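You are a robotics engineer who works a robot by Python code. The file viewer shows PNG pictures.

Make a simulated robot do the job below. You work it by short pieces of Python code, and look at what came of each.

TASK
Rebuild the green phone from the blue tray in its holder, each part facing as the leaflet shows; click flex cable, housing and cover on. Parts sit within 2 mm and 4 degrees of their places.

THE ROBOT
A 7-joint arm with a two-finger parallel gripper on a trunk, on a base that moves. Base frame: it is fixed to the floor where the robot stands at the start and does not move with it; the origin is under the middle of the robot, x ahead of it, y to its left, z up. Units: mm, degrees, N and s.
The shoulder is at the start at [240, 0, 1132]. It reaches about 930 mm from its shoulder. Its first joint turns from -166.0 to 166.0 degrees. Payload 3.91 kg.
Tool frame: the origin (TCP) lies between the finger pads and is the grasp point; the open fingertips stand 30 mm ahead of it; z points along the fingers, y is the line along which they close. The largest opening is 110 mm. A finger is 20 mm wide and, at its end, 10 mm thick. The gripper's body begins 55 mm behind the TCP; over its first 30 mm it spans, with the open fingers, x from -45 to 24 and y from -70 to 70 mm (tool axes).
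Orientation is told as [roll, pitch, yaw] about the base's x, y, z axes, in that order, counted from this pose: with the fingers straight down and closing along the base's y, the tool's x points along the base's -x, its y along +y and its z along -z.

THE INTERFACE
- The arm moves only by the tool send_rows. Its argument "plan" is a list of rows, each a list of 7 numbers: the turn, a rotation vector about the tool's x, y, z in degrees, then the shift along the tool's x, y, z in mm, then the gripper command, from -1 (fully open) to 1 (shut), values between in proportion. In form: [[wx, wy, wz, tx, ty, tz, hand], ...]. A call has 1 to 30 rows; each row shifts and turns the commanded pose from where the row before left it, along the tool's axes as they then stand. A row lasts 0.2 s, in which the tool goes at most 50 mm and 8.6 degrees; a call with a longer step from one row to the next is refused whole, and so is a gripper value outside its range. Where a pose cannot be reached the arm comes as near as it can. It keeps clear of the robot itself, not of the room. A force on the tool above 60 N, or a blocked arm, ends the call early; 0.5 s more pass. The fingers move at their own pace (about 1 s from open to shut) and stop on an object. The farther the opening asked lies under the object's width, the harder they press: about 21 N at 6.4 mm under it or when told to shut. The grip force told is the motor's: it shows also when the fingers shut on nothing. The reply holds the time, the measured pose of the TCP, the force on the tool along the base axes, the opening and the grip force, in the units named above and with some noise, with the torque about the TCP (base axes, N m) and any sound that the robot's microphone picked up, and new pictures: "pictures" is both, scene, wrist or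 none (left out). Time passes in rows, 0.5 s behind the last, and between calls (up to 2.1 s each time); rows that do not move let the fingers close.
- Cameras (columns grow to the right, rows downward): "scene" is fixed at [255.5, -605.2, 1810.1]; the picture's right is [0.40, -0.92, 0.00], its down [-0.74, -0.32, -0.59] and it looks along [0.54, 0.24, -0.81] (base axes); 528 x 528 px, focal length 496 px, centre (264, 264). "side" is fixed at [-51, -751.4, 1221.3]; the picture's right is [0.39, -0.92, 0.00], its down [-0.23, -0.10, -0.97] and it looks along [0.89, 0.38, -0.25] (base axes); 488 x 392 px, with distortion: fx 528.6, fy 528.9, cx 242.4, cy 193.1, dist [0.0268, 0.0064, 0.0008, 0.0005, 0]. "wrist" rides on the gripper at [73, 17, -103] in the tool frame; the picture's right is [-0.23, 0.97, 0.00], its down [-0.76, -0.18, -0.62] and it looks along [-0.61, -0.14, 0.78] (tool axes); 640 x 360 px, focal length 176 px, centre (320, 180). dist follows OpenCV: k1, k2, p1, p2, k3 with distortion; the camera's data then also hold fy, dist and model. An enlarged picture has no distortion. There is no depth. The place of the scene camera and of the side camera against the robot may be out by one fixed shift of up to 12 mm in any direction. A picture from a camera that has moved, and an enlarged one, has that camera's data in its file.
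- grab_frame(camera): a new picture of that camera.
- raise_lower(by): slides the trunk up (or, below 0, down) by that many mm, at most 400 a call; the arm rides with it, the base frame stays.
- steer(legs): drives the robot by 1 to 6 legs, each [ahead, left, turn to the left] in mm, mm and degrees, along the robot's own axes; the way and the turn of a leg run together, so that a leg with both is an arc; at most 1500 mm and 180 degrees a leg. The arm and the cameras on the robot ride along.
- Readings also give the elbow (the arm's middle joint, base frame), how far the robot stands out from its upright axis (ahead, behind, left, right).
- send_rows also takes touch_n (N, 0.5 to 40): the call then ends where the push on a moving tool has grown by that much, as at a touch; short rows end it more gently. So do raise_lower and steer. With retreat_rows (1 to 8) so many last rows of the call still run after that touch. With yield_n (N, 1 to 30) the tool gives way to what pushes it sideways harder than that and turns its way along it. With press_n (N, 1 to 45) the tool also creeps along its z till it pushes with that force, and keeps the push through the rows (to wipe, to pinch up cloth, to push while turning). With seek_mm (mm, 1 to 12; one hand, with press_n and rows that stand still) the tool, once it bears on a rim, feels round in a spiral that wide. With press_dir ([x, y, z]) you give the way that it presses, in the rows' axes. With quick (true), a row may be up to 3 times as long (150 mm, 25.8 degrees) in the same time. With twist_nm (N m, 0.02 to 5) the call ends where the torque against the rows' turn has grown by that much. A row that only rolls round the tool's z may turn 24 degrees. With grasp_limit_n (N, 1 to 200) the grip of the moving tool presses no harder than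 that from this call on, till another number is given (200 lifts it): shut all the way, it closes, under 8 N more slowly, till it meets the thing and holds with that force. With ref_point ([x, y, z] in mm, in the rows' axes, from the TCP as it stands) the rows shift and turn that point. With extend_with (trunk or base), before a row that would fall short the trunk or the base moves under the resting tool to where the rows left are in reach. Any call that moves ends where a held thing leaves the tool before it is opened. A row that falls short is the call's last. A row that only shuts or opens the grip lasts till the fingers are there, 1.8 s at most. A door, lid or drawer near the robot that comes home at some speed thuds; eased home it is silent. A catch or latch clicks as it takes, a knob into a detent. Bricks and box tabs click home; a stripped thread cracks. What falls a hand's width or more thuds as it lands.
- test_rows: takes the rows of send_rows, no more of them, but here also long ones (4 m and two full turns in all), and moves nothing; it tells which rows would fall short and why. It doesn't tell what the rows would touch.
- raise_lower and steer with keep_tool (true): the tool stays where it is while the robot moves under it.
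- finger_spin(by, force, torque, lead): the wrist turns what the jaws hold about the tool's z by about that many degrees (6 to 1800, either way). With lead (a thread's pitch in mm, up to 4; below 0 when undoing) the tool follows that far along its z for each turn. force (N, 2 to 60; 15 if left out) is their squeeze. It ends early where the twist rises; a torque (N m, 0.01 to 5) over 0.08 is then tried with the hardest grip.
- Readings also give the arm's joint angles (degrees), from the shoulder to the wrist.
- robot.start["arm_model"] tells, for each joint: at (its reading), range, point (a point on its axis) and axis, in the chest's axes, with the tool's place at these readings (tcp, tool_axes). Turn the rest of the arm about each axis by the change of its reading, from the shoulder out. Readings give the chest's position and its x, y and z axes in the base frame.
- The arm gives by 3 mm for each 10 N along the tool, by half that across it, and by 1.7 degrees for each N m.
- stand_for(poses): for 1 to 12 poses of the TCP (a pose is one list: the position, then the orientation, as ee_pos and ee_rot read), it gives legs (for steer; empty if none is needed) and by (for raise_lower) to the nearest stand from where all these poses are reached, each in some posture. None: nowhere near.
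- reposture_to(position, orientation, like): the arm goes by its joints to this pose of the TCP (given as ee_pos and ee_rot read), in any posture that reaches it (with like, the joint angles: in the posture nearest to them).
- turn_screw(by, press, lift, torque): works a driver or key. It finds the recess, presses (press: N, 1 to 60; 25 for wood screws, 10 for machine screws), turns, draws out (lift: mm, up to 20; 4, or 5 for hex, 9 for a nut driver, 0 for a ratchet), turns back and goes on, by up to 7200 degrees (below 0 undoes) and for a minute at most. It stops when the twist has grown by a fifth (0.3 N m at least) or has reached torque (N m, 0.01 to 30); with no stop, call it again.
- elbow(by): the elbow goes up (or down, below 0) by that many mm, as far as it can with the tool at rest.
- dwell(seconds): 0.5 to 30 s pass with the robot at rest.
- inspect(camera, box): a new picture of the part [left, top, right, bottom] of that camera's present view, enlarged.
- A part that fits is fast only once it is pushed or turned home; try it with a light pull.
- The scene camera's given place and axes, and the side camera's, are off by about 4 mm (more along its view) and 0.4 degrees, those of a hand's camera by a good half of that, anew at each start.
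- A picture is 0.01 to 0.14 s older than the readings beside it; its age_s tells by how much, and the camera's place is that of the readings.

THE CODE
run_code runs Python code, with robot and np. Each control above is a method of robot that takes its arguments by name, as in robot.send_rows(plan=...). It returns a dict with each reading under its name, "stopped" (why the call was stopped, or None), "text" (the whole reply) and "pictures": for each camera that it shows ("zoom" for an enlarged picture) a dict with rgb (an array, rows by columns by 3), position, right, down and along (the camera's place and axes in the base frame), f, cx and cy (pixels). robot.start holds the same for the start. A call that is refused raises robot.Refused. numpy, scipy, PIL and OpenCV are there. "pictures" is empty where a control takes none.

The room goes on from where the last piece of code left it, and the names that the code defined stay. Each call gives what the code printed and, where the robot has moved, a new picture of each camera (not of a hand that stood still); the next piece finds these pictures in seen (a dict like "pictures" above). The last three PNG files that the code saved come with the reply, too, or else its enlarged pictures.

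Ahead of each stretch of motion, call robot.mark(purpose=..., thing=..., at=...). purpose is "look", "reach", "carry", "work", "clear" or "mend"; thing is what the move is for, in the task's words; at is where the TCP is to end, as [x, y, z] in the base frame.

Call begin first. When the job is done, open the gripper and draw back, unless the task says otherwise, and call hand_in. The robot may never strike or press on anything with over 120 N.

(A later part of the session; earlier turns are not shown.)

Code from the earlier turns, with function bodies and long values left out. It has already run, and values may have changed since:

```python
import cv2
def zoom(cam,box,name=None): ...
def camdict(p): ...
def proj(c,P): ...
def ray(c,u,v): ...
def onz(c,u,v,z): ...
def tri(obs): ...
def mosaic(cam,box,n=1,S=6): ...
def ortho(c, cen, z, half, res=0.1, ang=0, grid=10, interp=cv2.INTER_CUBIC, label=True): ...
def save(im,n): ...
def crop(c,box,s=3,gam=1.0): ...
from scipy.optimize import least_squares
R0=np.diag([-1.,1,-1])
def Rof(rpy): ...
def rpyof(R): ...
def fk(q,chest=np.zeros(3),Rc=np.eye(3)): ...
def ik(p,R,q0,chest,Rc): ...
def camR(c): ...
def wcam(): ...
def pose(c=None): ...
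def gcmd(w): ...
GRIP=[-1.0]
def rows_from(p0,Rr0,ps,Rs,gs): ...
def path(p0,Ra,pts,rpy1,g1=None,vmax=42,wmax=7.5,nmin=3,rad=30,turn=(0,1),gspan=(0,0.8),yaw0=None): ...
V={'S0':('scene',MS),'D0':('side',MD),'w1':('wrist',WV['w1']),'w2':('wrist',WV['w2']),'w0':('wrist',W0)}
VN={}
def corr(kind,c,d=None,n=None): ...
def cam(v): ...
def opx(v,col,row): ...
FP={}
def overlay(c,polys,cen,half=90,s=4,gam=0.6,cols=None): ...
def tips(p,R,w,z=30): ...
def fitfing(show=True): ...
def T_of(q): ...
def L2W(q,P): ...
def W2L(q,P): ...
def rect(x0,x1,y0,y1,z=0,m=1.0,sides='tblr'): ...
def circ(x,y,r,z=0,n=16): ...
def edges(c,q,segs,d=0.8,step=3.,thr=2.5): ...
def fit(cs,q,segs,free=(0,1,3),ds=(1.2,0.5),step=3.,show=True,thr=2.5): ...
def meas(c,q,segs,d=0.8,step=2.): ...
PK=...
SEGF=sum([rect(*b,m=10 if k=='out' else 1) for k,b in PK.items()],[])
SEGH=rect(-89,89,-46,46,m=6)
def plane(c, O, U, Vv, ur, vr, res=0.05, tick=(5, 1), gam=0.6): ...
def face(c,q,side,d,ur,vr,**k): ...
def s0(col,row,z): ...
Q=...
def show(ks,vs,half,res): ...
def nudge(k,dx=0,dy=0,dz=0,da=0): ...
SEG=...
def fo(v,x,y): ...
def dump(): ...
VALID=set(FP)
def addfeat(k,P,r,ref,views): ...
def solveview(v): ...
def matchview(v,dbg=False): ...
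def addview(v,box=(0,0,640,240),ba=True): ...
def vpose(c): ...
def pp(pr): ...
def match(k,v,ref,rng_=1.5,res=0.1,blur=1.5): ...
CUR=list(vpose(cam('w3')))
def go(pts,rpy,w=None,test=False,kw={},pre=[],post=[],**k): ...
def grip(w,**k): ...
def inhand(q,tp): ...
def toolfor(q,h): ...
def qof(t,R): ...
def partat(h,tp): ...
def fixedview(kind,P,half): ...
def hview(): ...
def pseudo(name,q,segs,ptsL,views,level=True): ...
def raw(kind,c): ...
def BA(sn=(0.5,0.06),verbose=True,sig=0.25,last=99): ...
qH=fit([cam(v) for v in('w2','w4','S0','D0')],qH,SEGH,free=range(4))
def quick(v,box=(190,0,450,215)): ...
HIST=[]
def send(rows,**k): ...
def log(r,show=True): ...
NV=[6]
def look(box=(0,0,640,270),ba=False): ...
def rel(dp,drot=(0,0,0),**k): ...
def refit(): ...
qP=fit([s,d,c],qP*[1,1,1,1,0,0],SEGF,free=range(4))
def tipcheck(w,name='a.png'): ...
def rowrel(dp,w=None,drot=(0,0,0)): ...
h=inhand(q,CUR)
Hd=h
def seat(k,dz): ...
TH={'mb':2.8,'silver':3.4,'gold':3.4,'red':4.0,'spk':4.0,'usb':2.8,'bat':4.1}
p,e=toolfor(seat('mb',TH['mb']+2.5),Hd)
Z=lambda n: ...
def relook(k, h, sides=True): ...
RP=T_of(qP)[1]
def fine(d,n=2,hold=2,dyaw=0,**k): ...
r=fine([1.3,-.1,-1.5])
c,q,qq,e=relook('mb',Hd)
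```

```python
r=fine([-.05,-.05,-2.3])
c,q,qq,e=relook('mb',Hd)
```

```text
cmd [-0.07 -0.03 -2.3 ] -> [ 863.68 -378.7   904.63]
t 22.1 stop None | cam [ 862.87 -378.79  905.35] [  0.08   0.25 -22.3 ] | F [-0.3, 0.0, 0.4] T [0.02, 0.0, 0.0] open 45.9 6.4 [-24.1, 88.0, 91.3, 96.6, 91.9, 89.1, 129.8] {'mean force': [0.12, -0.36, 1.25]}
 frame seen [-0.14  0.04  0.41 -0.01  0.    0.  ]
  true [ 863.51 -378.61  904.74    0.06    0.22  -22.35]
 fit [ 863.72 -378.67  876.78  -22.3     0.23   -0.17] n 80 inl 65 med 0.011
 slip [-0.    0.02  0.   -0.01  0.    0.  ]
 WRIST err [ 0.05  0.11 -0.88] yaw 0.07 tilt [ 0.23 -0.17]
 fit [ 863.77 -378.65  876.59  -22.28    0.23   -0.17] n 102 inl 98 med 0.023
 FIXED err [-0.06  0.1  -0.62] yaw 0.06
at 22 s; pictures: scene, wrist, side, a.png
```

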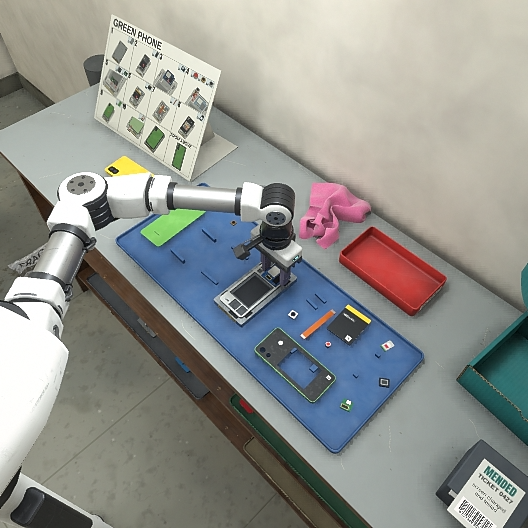

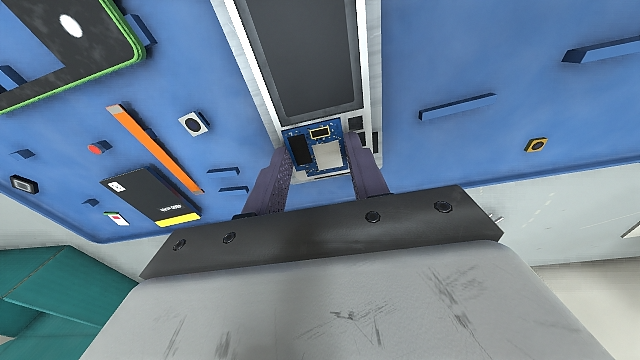

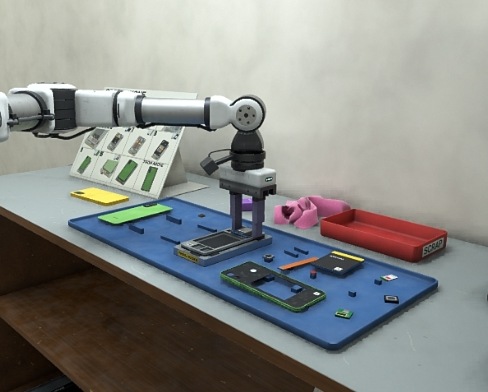

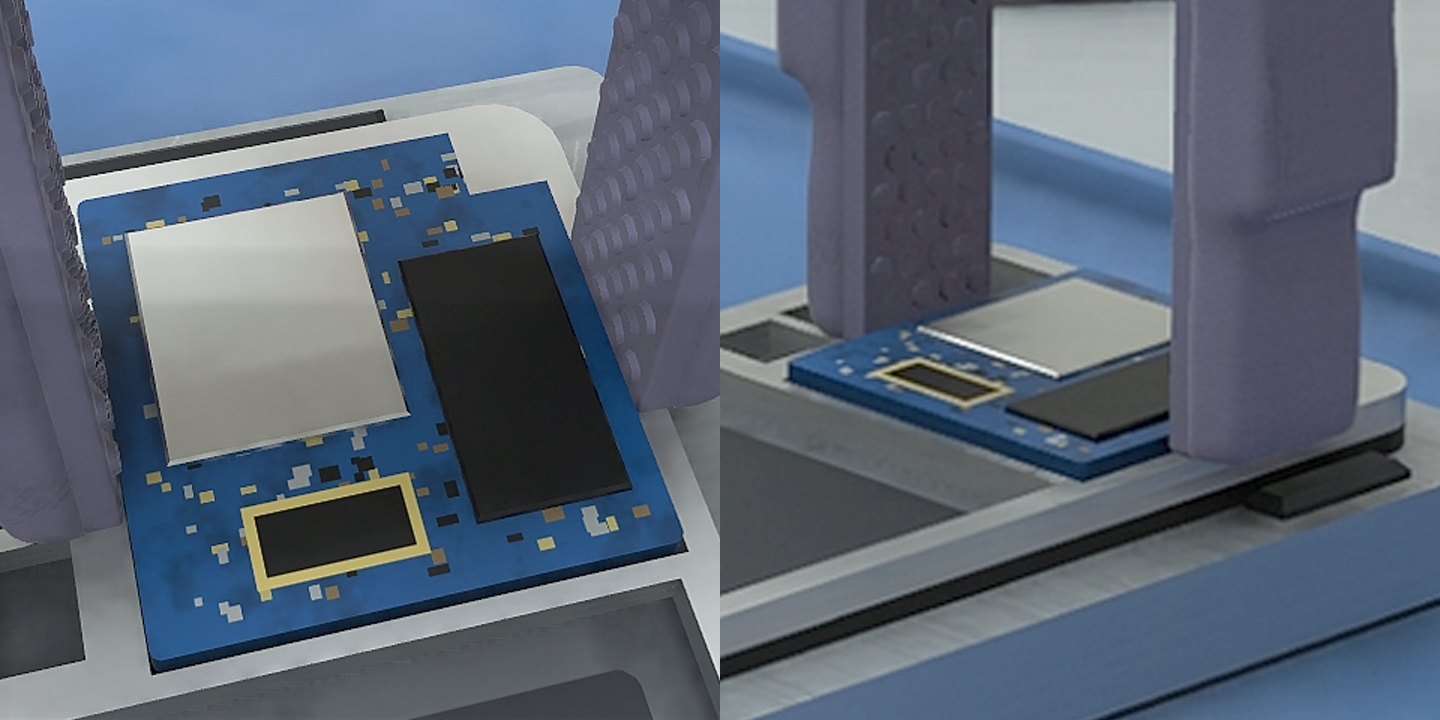

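```python
robot.mark(purpose='clear',thing='main board',at=CUR[0].round(1).tolist())
r=grip(51)
def seated(k,name='a.png'):
    c=look((0,0,640,270));qq=fit([c],qP,SEGF,free=range(4),ds=(1.2,.6,.4),show=False)
    q0=seat(k,TH[k]-4.2);s=fixedview('scene',q0[:3],(44,44));d=fixedview('side',q0[:3],(40,32))
    qs=fit([s,d],qP,SEGF,free=range(4),ds=(.6,.4),show=False);print('frame',(qq-qP).round(2),(qs-qP).round(2))
    b=PK[k];hh=max(b[1]-b[0],30)/2
    save(np.hstack([cv2.resize(overlay(cc,[],q0[:3],int(hh*m),3,.75),(600,600))[::f,::f] for cc,m,f in((c,10,-1),(s,4.5,1),(d,5,1))]),name)
    return c,s,d,qq,qs
c,s,d,qq,qs=seated('mb')
SEG['mbi']=rect(-19.9,-11.9,-1.3,13.9,z=.05,m=1)
print(meas(cam('w10'),Q['mb'],SEG['mbi'],.5))
```

```text
t 22.9 stop None | cam [ 862.93 -378.35  905.23] [  0.12   0.18 -22.27] | F [1.1, 0.4, 2.8] T [0.01, -0.07, 0.0] open 50.5 0.0 [-24.1, 88.0, 91.4, 96.7, 92.0, 89.0, 129.8] {'mean force': [0.15, 0.23, 2.24]}
w15 5 [ 0.68  0.24 -0.58 -0.03 -0.02 -0.06]
  true [ 863.61 -378.21  904.7     0.1     0.15  -22.33]
frame [-0.18 -0.21  0.4  -0.15  0.    0.  ] [-0.11 -0.29  0.05 -0.14  0.    0.  ]
[-11.94151873 -19.53979375  13.53448887  -1.52252226]
at 23 s; pictures: scene, wrist, side, w.png, a.png
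```

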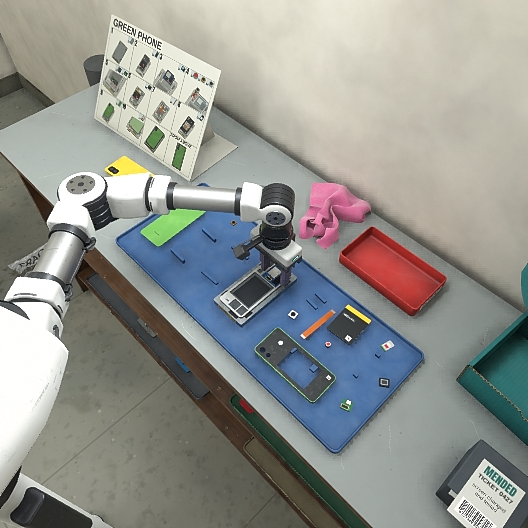

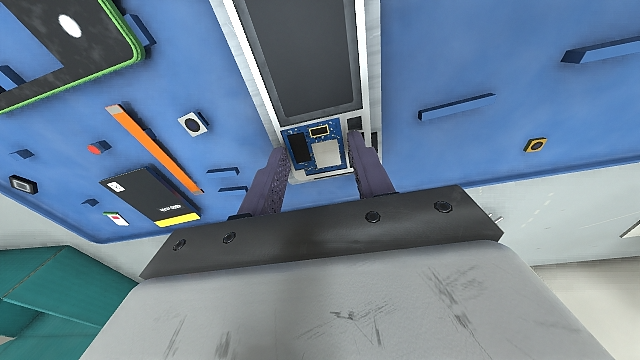

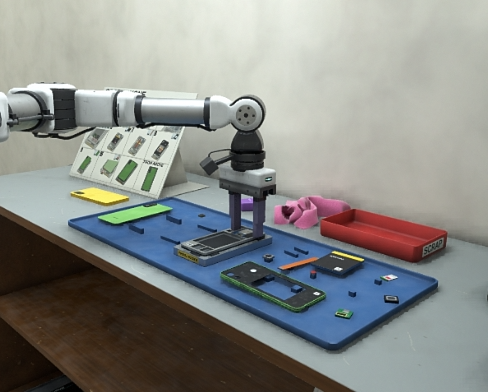

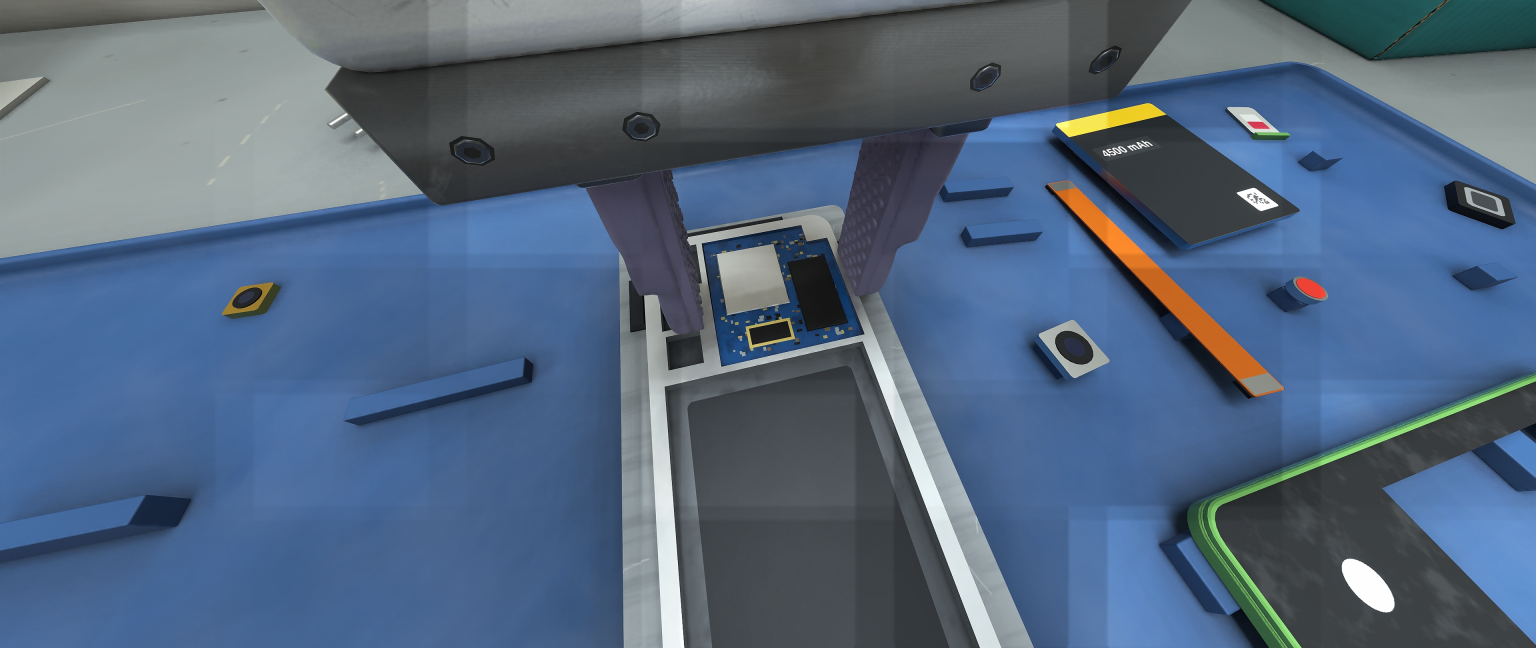

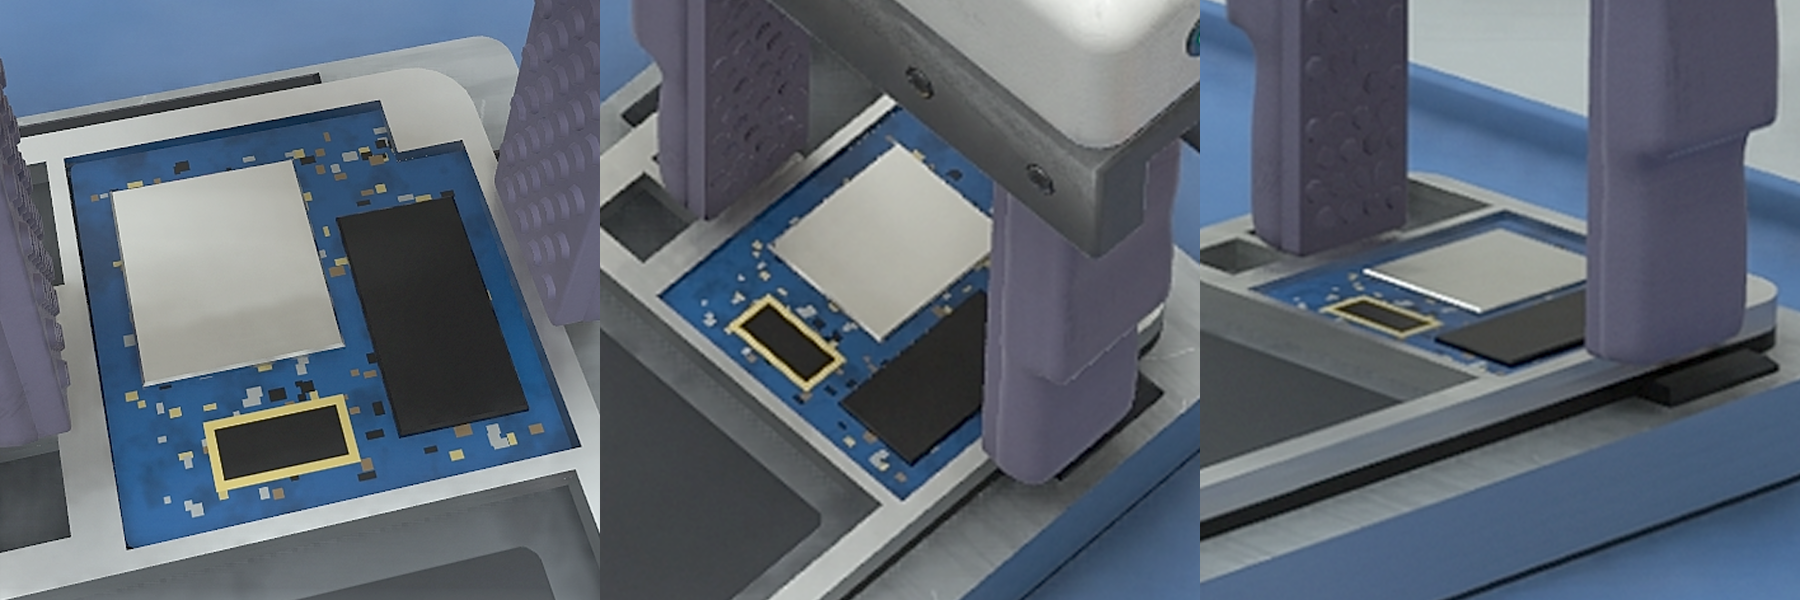

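```python
qP=qs*[1,1,0,1,0,0]+[0,0,qP[2],0,0,0];RP=T_of(qP)[1]
refit()
def tail(g=None):
    g=GRIP[0] if g is None else gcmd(g);return [[0,0,0,0,0,2,g],[0,0,0,0,0,1,g],[0,0,0,0,0,0,g]]
def reach(k,thing,depth,w,yaw,up=22,hov=2.,hi=40,dx=0,**kw):
    tg=Q[k][:3]+[0,0,30-depth]+dx*np.array([np.cos(np.radians(yaw)),np.sin(np.radians(yaw)),0])
    robot.mark(purpose='reach',thing=thing,at=tg.round(1).tolist())
    r=go([CUR[0]+[0,0,up],np.r_[tg[:2],max(tg[2]+hi,CUR[0][2]+up)],tg+[0,0,hov+3]],[0,0,yaw],w,vmax=36,rad=20,turn=(.12,.85),gspan=(.15,1),post=tail(w),kw=dict(grasp_limit_n=200),**kw)
    c=look(ba=True);q=fit([c,cam('S0'),cam('D0')],Q[k],SEG[k],free=range(3) if k=='red' else range(4),ds=(.7,.4),step=2);Q[k]=q
    tg=Q[k][:3]+[0,0,30-depth]+dx*np.array([np.cos(np.radians(yaw)),np.sin(np.radians(yaw)),0])
    d=tg-(CUR[0]+CUR[1]@[0,0,30]+[0,0,30]);print('to go',d.round(2));return c,d
c,dd=reach('red','red-topped motor',2.0,20,qP[3])
```

```text
silver fit [ 789.68 -451.64  863.94  -14.7     0.      0.  ] n 140 inl 137 med 0.022
gold fit [ 985.96 -214.46  856.92  -25.11    0.      0.  ] n 77 inl 73 med 0.022
red fit [ 750.38 -545.88  864.58  -22.      0.      0.  ] n 78 inl 67 med 0.047
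spk fit [ 716.85 -677.5   857.58  -76.88    0.      0.  ] n 300 inl 299 med 0.021
usb fit [ 642.3  -621.97  856.45  176.08    0.      0.  ] n 93 inl 84 med 0.033
mb fit [ 846.76 -486.24  863.41  -28.59    0.      0.  ] n 224 inl 223 med 0.026
bat fit [ 813.35 -572.06  864.61  -18.6     0.      0.  ] n 389 inl 351 med 0.023
flex fit [ 791.13 -510.14  859.49  -23.77    0.46    4.58] n 398 inl 387 med 0.056
simt fit [ 802.5  -663.75  855.05  -36.52    0.      0.  ] n 100 inl 86 med 0.052
t 25.6 stop None | cam [ 752.76 -545.71  895.42] [ -0.45   0.17 -22.28] | F [-0.5, -0.2, 0.0] T [-0.02, 0.01, -0.01] open 19.6 0.1 [-1.9, 87.0, 91.8, 95.5, 92.8, 88.1, 108.7] {}
  aim [ 750.38 -545.88  897.58    0.      0.    -22.5 ]
scene [ 5.85  7.05 -0.28  0.13  0.15  0.44] +- [0.68 0.8  0.65 0.04 0.03 0.03]
side [ 5.42  7.21 -2.36 -0.12  0.17 -0.18] +- [0.46 0.32 0.59 0.02 0.03 0.03]
wrist [ 2.73  0.29  3.86 -0.03 -0.11 -0.05] +- [0.15 0.15 0.2  0.03 0.03 0.03]
w16 3 med 0.15 {} [-1.61 -0.83 -0.46  0.03 -0.01 -0.07]
  true [ 751.11 -546.56  894.94   -0.42    0.17  -22.35]
 fit [ 750.23 -545.69  864.8   -22.      0.      0.  ] n 46 inl 42 med 0.044
to go [-0.71  1.03 -2.15]
at 26 s; pictures: scene, wrist, side, w.png
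```

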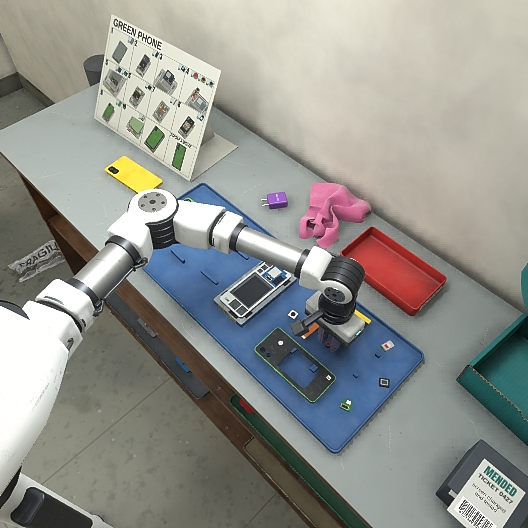

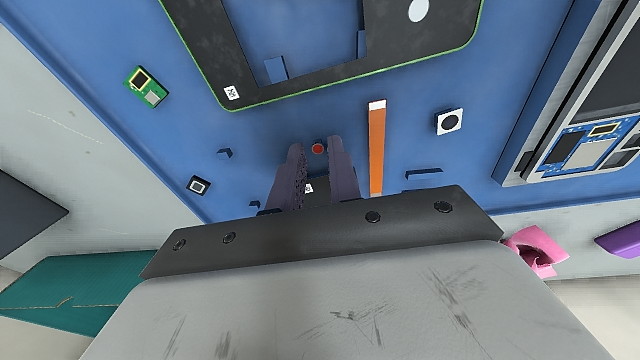

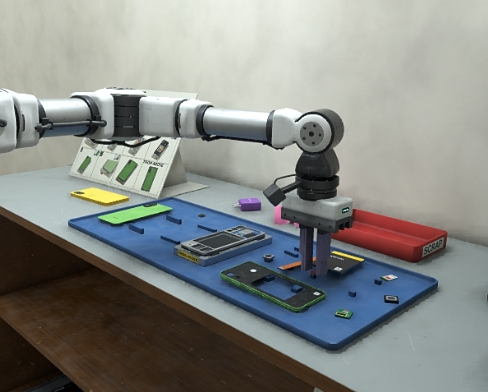

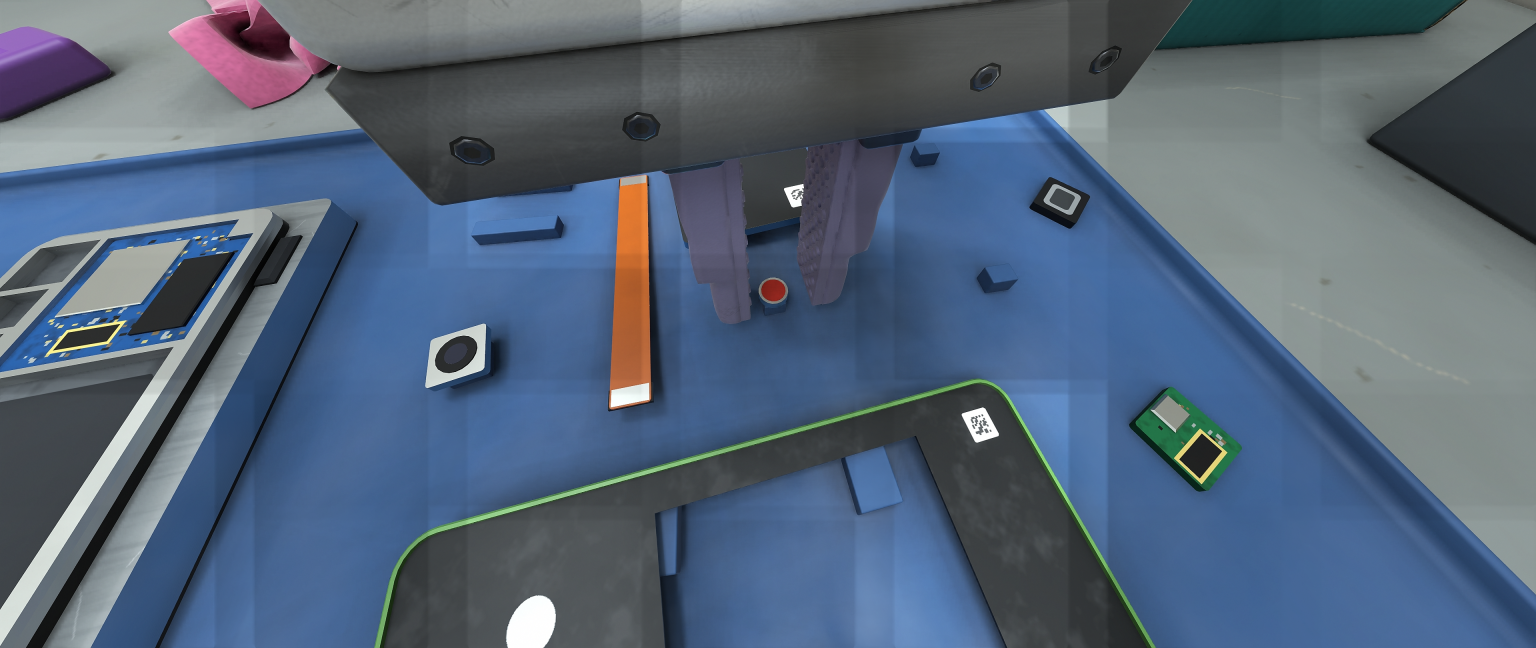

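```python
refit()
qH=fit([cam(v) for v in('w2','w4','S0','D0')],qH,SEGH,free=range(4))
s,d=hview();qP=fit([s,d],qP,SEGF,free=range(4));RP=T_of(qP)[1]
# housing and cover
q=np.r_[Q['hous'][:4],0,0];Q['hous']=q
a,b=FP['hdot'],FP['hqr'];print(a,b)
def ho(v,x,y): return (cam(v),*proj(cam(v),L2W(q,[x,y,0])+[.5,0,0]))
Wc=[tri([ho('S0',*u),ho('w2',*w)])[0] for u,w in(((23.2,28.6),(21.3,28.8)),((24.1,-27.2),(22.4,-27)),((-50.4,-27.4),(-46.1,-27.8)))]
ex=Wc[1]-Wc[2];ey=Wc[0]-Wc[1];print(np.linalg.norm(ex),np.linalg.norm(ey));ex/=np.linalg.norm(ex);ey-=ex*(ey@ex);ey/=np.linalg.norm(ey)
qh=qof((Wc[0]+Wc[1])/2-ex*23.5,np.stack([ex,ey,np.cross(ex,ey)],1));print(qh)
SEG['hous']=rect(-49.5,23.5,-28,28,m=2)
CS=[cam(v) for v in('S0','D0','w1','w2','w5')]
qh=fit(CS,qh,SEG['hous'],free=range(6),ds=(1,.6,.4));print([meas(c_,qh,SEG['hous'],.6).round(2) for c_ in CS]);print(W2L(qh,a),W2L(qh,b))
t,R=T_of(qh)
save(np.hstack([plane(c_,t,-R[:,1],R[:,0],(-44,44),(-88,88),.14,(5,5),.7) for c_ in(CS[0],CS[4],CS[1])]),'a.png')
```

```text
silver fit [ 789.56 -451.54  864.05  -14.71    0.      0.  ] n 140 inl 137 med 0.019
gold fit [ 985.78 -214.5   857.03  -25.12    0.      0.  ] n 77 inl 73 med 0.022
red fit [ 750.28 -545.73  864.69  -22.      0.      0.  ] n 79 inl 66 med 0.047
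spk fit [ 716.76 -677.27  857.7   -76.89    0.      0.  ] n 300 inl 299 med 0.021
usb fit [ 642.25 -621.76  856.57  176.06    0.      0.  ] n 94 inl 83 med 0.033
mb fit [ 846.62 -486.13  863.53  -28.6     0.      0.  ] n 223 inl 222 med 0.022
bat fit [ 813.19 -571.89  864.73  -18.61    0.      0.  ] n 389 inl 350 med 0.016
flex fit [ 791.05 -510.03  859.6   -23.78    0.44    4.58] n 397 inl 391 med 0.052
simt fit [ 802.36 -663.54  855.17  -36.52    0.      0.  ] n 100 inl 87 med 0.05
 fit [ 818.37 -349.99  867.64  -22.63    0.      0.  ] n 573 inl 534 med 0.06
 fit [ 818.41 -350.15  874.56  -22.52    0.      0.  ] n 705 inl 698 med 0.031
[ 713.42659107 -452.56282268  865.60079184] [ 681.02258771 -570.64030678  860.41581066]
73.78816860889332 55.645742948058235
[ 681.84503191 -495.91926499  863.51044322   69.05643583    0.05302447   -2.37275321]
 fit [ 681.77 -495.81  863.42   68.93    0.05   -2.33] n 309 inl 292 med 0.023
[array([ 23.45, -50.07,  28.  , -27.99]), array([ 23.56, -50.08,  28.08, -27.99]), array([ 23.51,    nan,  27.97, -27.98]), array([ 23.51,    nan,  27.98, -27.99]), array([ 23.53,    nan,  28.  , -27.98])]
[ 51.77925856 -13.9946979    0.09487775] [-70.16403816 -26.20039653  -0.12652753]
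at 26 s; pictures: a.png
```

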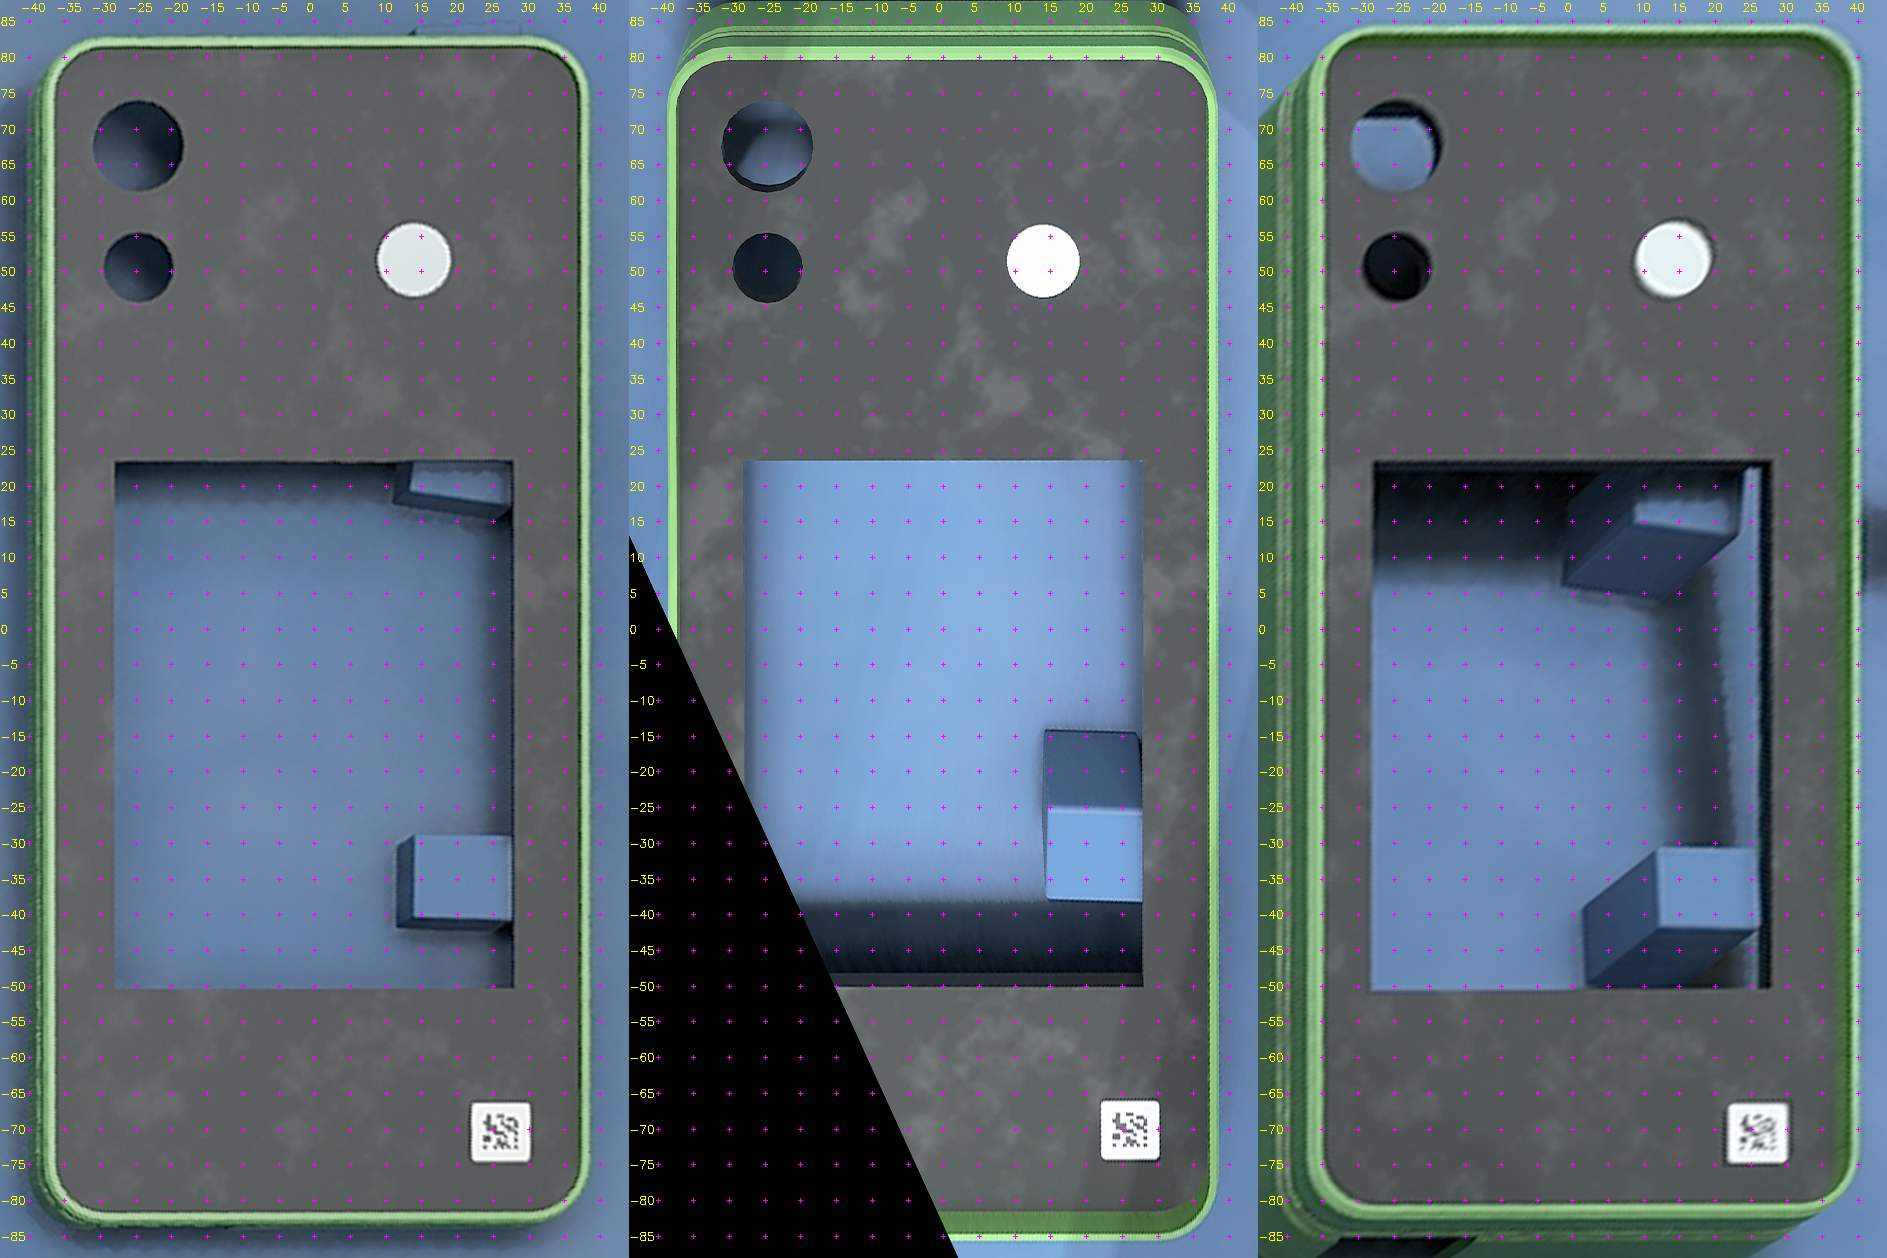

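```python
qh[:3]=L2W(qh,[-.35,0,0])
SH=circ(68,24.5,6.3)+circ(51,24.5,4.85)+circ(52,-14,5.08,.05)
qh=fit(CS,qh,SH,free=(0,1),ds=(.6,.4))
print([meas(c_,qh,rect(-49.7,23.85,-28,28,m=2)+rect(-74,-66,-30,-22,z=.05,m=1.5),.6).round(2) for c_ in CS[:3]])
SEG['hous']=SH+rect(-49.7,23.85,-28,28,m=2)+rect(-74.05,-65.95,-30.05,-21.95,z=.05,m=1.5)
Q['hous']=qh=fit(CS,qh,SEG['hous'],free=range(6),ds=(.6,.4))
a,b=FP['cl1'],FP['cl2'];yaw=np.degrees(np.arctan2(*(a-b)[[1,0]]));qc=np.r_[a[:2],FP['ald'][2],yaw,0,0];qc[:3]=L2W(qc,[-68,-24.5,0]);print(qc,a[2]-qc[2])
CC=[cam(v) for v in('S0','D0','w2','w4')]
qc=fit(CC,qc,rect(-81,81,-36.5,36.5,m=9),free=range(4),ds=(1.2,.6));print([meas(c_,qc,rect(-81,81,-36.5,36.5,m=9),.7).round(2) for c_ in CC]);print(W2L(qc,a),W2L(qc,b))
Q['cover']=qc
D=cam('D0')
save(np.vstack([face(D,qh,'b',-82.5,(-40,40),(-9,4)),face(D,qh,'l',38,(-40,40),(-9,4)),face(cam('w5'),qh,'t',82.5,(-40,40),(-9,4)),face(D,qc,'b',-81,(-40,40),(-4,3)),face(cam('w4'),qc,'r',-36.5,(-10,70),(-4,3))]),'a.png')
```

```text
fit [ 681.57 -496.19  863.4    68.93    0.05   -2.33] n 234 inl 223 med 0.044
[array([ 23.89, -50.01,  27.94, -28.04, -66.01, -74.13, -22.07, -30.24]), array([ 23.99, -50.13,  28.05, -28.03, -66.16, -74.39, -21.81, -30.07]), array([ 23.94, -50.04,  27.92, -28.03, -66.03, -74.18, -22.08, -30.19])]
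 fit [ 681.64 -496.19  863.38   69.01    0.02   -2.4 ] n 645 inl 567 med 0.045
[927.66415269 -74.91442171 861.99443674 -19.45580876   0.           0.        ] 1.5747619665663706
 fit [927.81 -74.91 861.82 -19.61   0.     0.  ] n 439 inl 402 med 0.047
[array([ 81.02, -81.66,  36.62, -36.59]), array([ 81.05, -81.64,  36.53, -36.64]), array([ 81.  ,    nan,  36.59, -36.53]), array([ 80.98,    nan,  36.58, -36.49])]
[67.79652669 24.63401144  1.74457362] [50.74406395 24.58822521  1.74414873]
at 26 s; pictures: a.png
```

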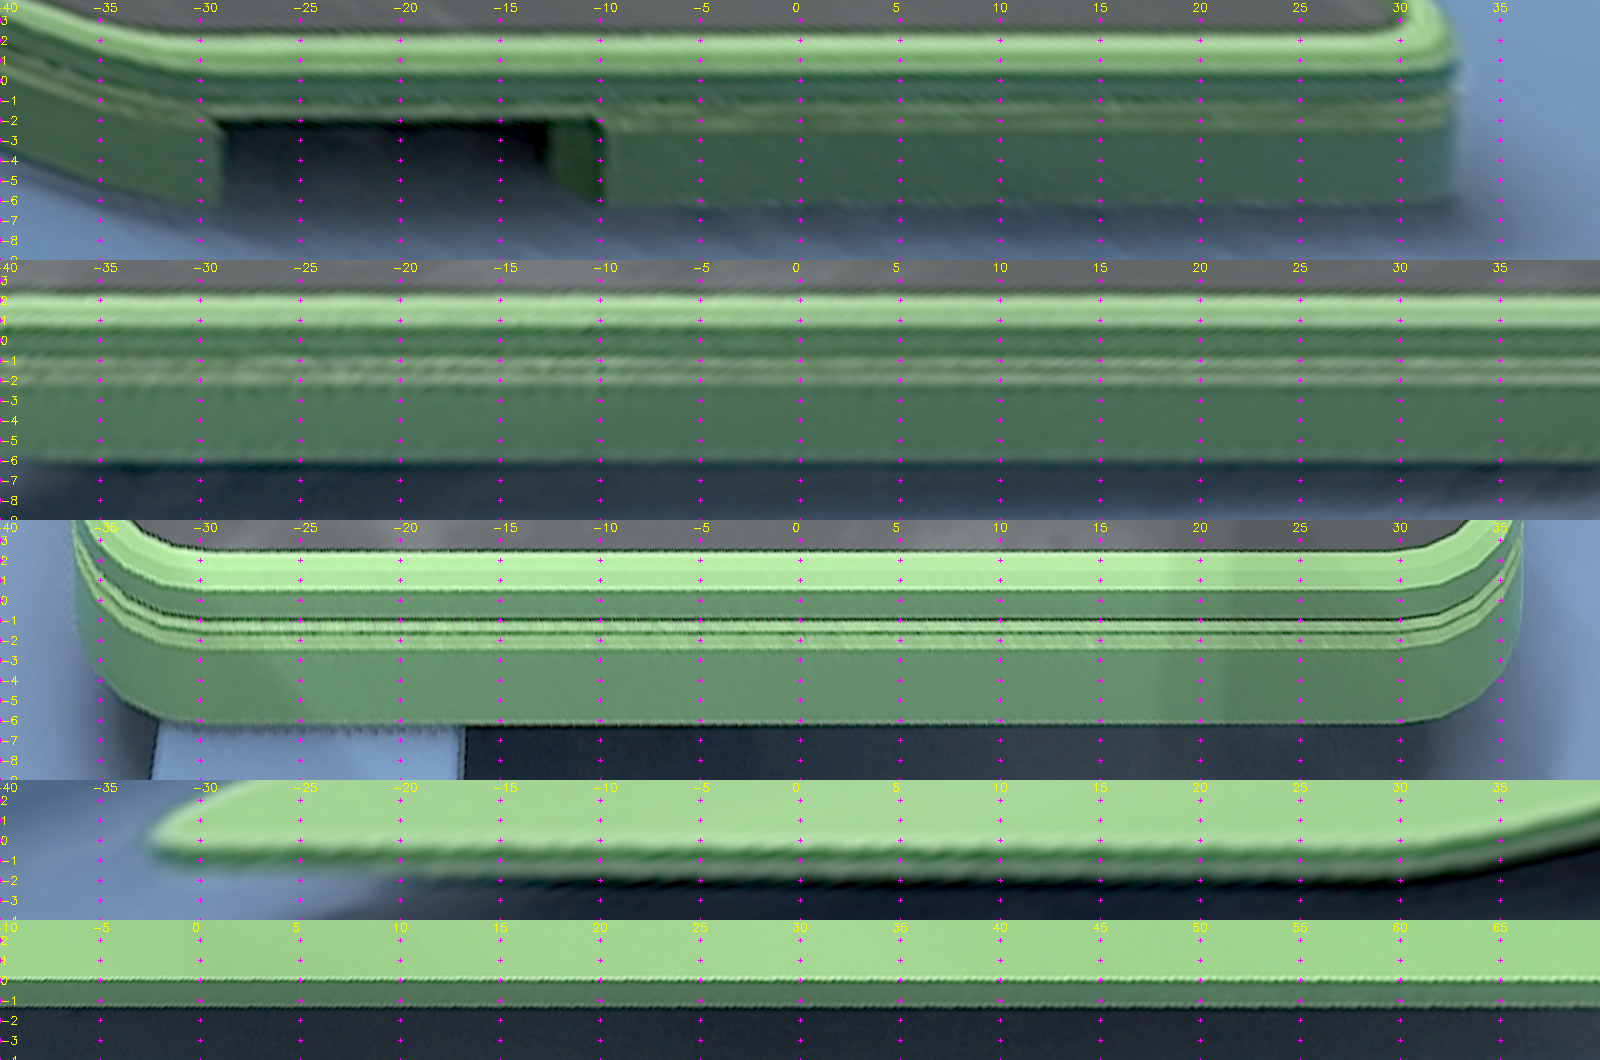

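```python
SEG['hous']=SH+rect(-50,24,-28,28,m=2)+rect(-74.05,-65.95,-30.1,-22,z=.05,m=1.5)
Q['hous']=fit(CS,Q['hous'],SEG['hous'],free=range(6),ds=(.6,.4))
SEG['cover']=rect(-81.05,81.05,-36.55,36.55,m=9)
Q['cover']=fit(CC,Q['cover'],rect(-81.05,81.05,-36.55,36.55,m=9,sides='tlr'),free=range(4),ds=(.6,.4))
STATIC={'silver','gold','red','spk','usb','bat','flex','simt','hous','cover'}
def worldsegs(cen,frame=True):
    o=[]
    for q,sg in [(Q[k],SEG[k]) for k in STATIC]+[(qH,SEGH)]+([(qP,SEGF)] if frame else []):
        t,R=T_of(q);o+=[(R@a+t-cen,R@b+t-cen,R@n) for a,b,n in sg]
    return o
def locate(v,frame=True,ds=(1.5,.8,.4)):
    c0=V[v][1];sg=worldsegs(np.zeros(3),frame);n=VN.get(v,np.zeros(6)).copy()
    for d in ds:
        c=corr('wrist',c0,None,n)
        ss=[s_ for s_ in sg if min((s_[0]-c['position'])@c['along'],(s_[1]-c['position'])@c['along'])>15]
        E=edges(c,np.zeros(6),ss,d,3.);M=np.array([e[1] for e in E]);Tt=np.array([e[2] for e in E]);Dc=np.array([e[6] for e in E])@camR(c)
        def f(x):
            cc=corr('wrist',c0,None,x);N=np.cross(Dc@camR(cc).T,Tt);N/=np.linalg.norm(N,axis=1)[:,None]
            return ((M-cc['position'])*N).sum(1)
        for sc in(d/3,.1,.07):
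            for it in range(3):
                w=1/np.sqrt(1+(f(n)/sc)**2)
                n=least_squares(lambda x:np.r_[w*f(x)/.25,x/np.repeat((.7,.06),3)],n).x
    VN[v]=n;r=f(n);print(' ',v,'edges',len(E),'inl',(abs(r)<.12).sum(),'med',np.median(abs(r)).round(3),'noise',n.round(2));return cam(v)
def look(box=(0,0,640,270),ba=False,frame=True):
    NV[0]+=1;v='w%d'%NV[0];V[v]=('wrist',mosaic('wrist',list(box)));matchview(v);c=locate(v,frame)
    CUR[:]=vpose(c);print('  true',pp(CUR));HIST.append(('true',v,pp(CUR)))
    save(cv2.resize(c['rgb'],None,fx=.3,fy=.3,interpolation=cv2.INTER_AREA)[::-1,::-1].copy(),'w.png');return c
c=locate('w16');CUR[:]=vpose(c);print(pp(CUR))
def togo(k,depth,dx=0,yaw=0):
    tg=Q[k][:3]-[0,0,depth]+dx*np.array([np.cos(np.radians(yaw)),np.sin(np.radians(yaw)),0]);return tg-(CUR[0]+CUR[1]@[0,0,30])
dd=togo('red',2.0);print(dd)
def pick(k,dd,w,lim=7.5,dyaw=0):
    r=send([rowrel(dd/2,None,(0,0,dyaw/2))]*2+[rowrel([0,0,0],w)],grasp_limit_n=lim)
    STATIC.discard(k);c=look()
    q=fit([c],Q[k],SEG[k],free=(0,1) if k=='red' else (0,1,3),step=2,ds=(1.2,.6,.4));h=inhand(q,CUR);print(' in hand',qof(h[0],R0.T@h[1]).round(2))
    d=fixedview('side',q[:3],(40,32));s=fixedview('scene',q[:3],(44,44))
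    fit([c,s,d],q,SEG[k],free=range(3) if k=='red' else range(4),step=2,ds=(.6,.4))
    save(np.hstack([overlay(c,[],q[:3],150,2,.8)[::-1,::-1],overlay(s,[],q[:3],75,4,.7),overlay(d,[],q[:3],75,4,.7)]),'a.png')
    return h
VALID.discard('red')
Hd=pick('red',dd,0)
```

```text
fit [ 681.62 -496.22  863.37   69.01    0.02   -2.42] n 645 inl 622 med 0.026
 fit [927.79 -74.87 861.81 -19.61   0.     0.  ] n 411 inl 411 med 0.02
  w16 edges 471 inl 453 med 0.034 noise [-1.54 -0.88 -0.35  0.05  0.03 -0.05]
[ 751.12 -546.56  895.     -0.42    0.22  -22.33]
[-0.65297523  0.98483282 -2.31013161]
t 27.3 stop None | cam [ 749.68 -544.83  891.88] [ -0.39   0.26 -22.36] | F [-0.9, 0.1, 0.4] T [-0.01, 0.01, -0.02] open 8.9 11.9 [-2.1, 86.9, 92.0, 96.0, 93.0, 88.0, 108.4] {}
  w17 edges 467 inl 432 med 0.035 noise [-0.25 -0.29  0.88 -0.03 -0.02  0.  ]
  true [ 749.46 -545.18  892.8    -0.42    0.24  -22.35]
 fit [ 750.32 -545.71  864.69  -22.      0.      0.  ] n 12 inl 11 med 0.035
 in hand [-1.11  0.04 28.11  0.35  0.42 -0.24]
 fit [ 750.33 -545.72  864.68  -22.      0.      0.  ] n 23 inl 20 med 0.039
at 27 s; pictures: scene, wrist, side, w.png, a.png
```

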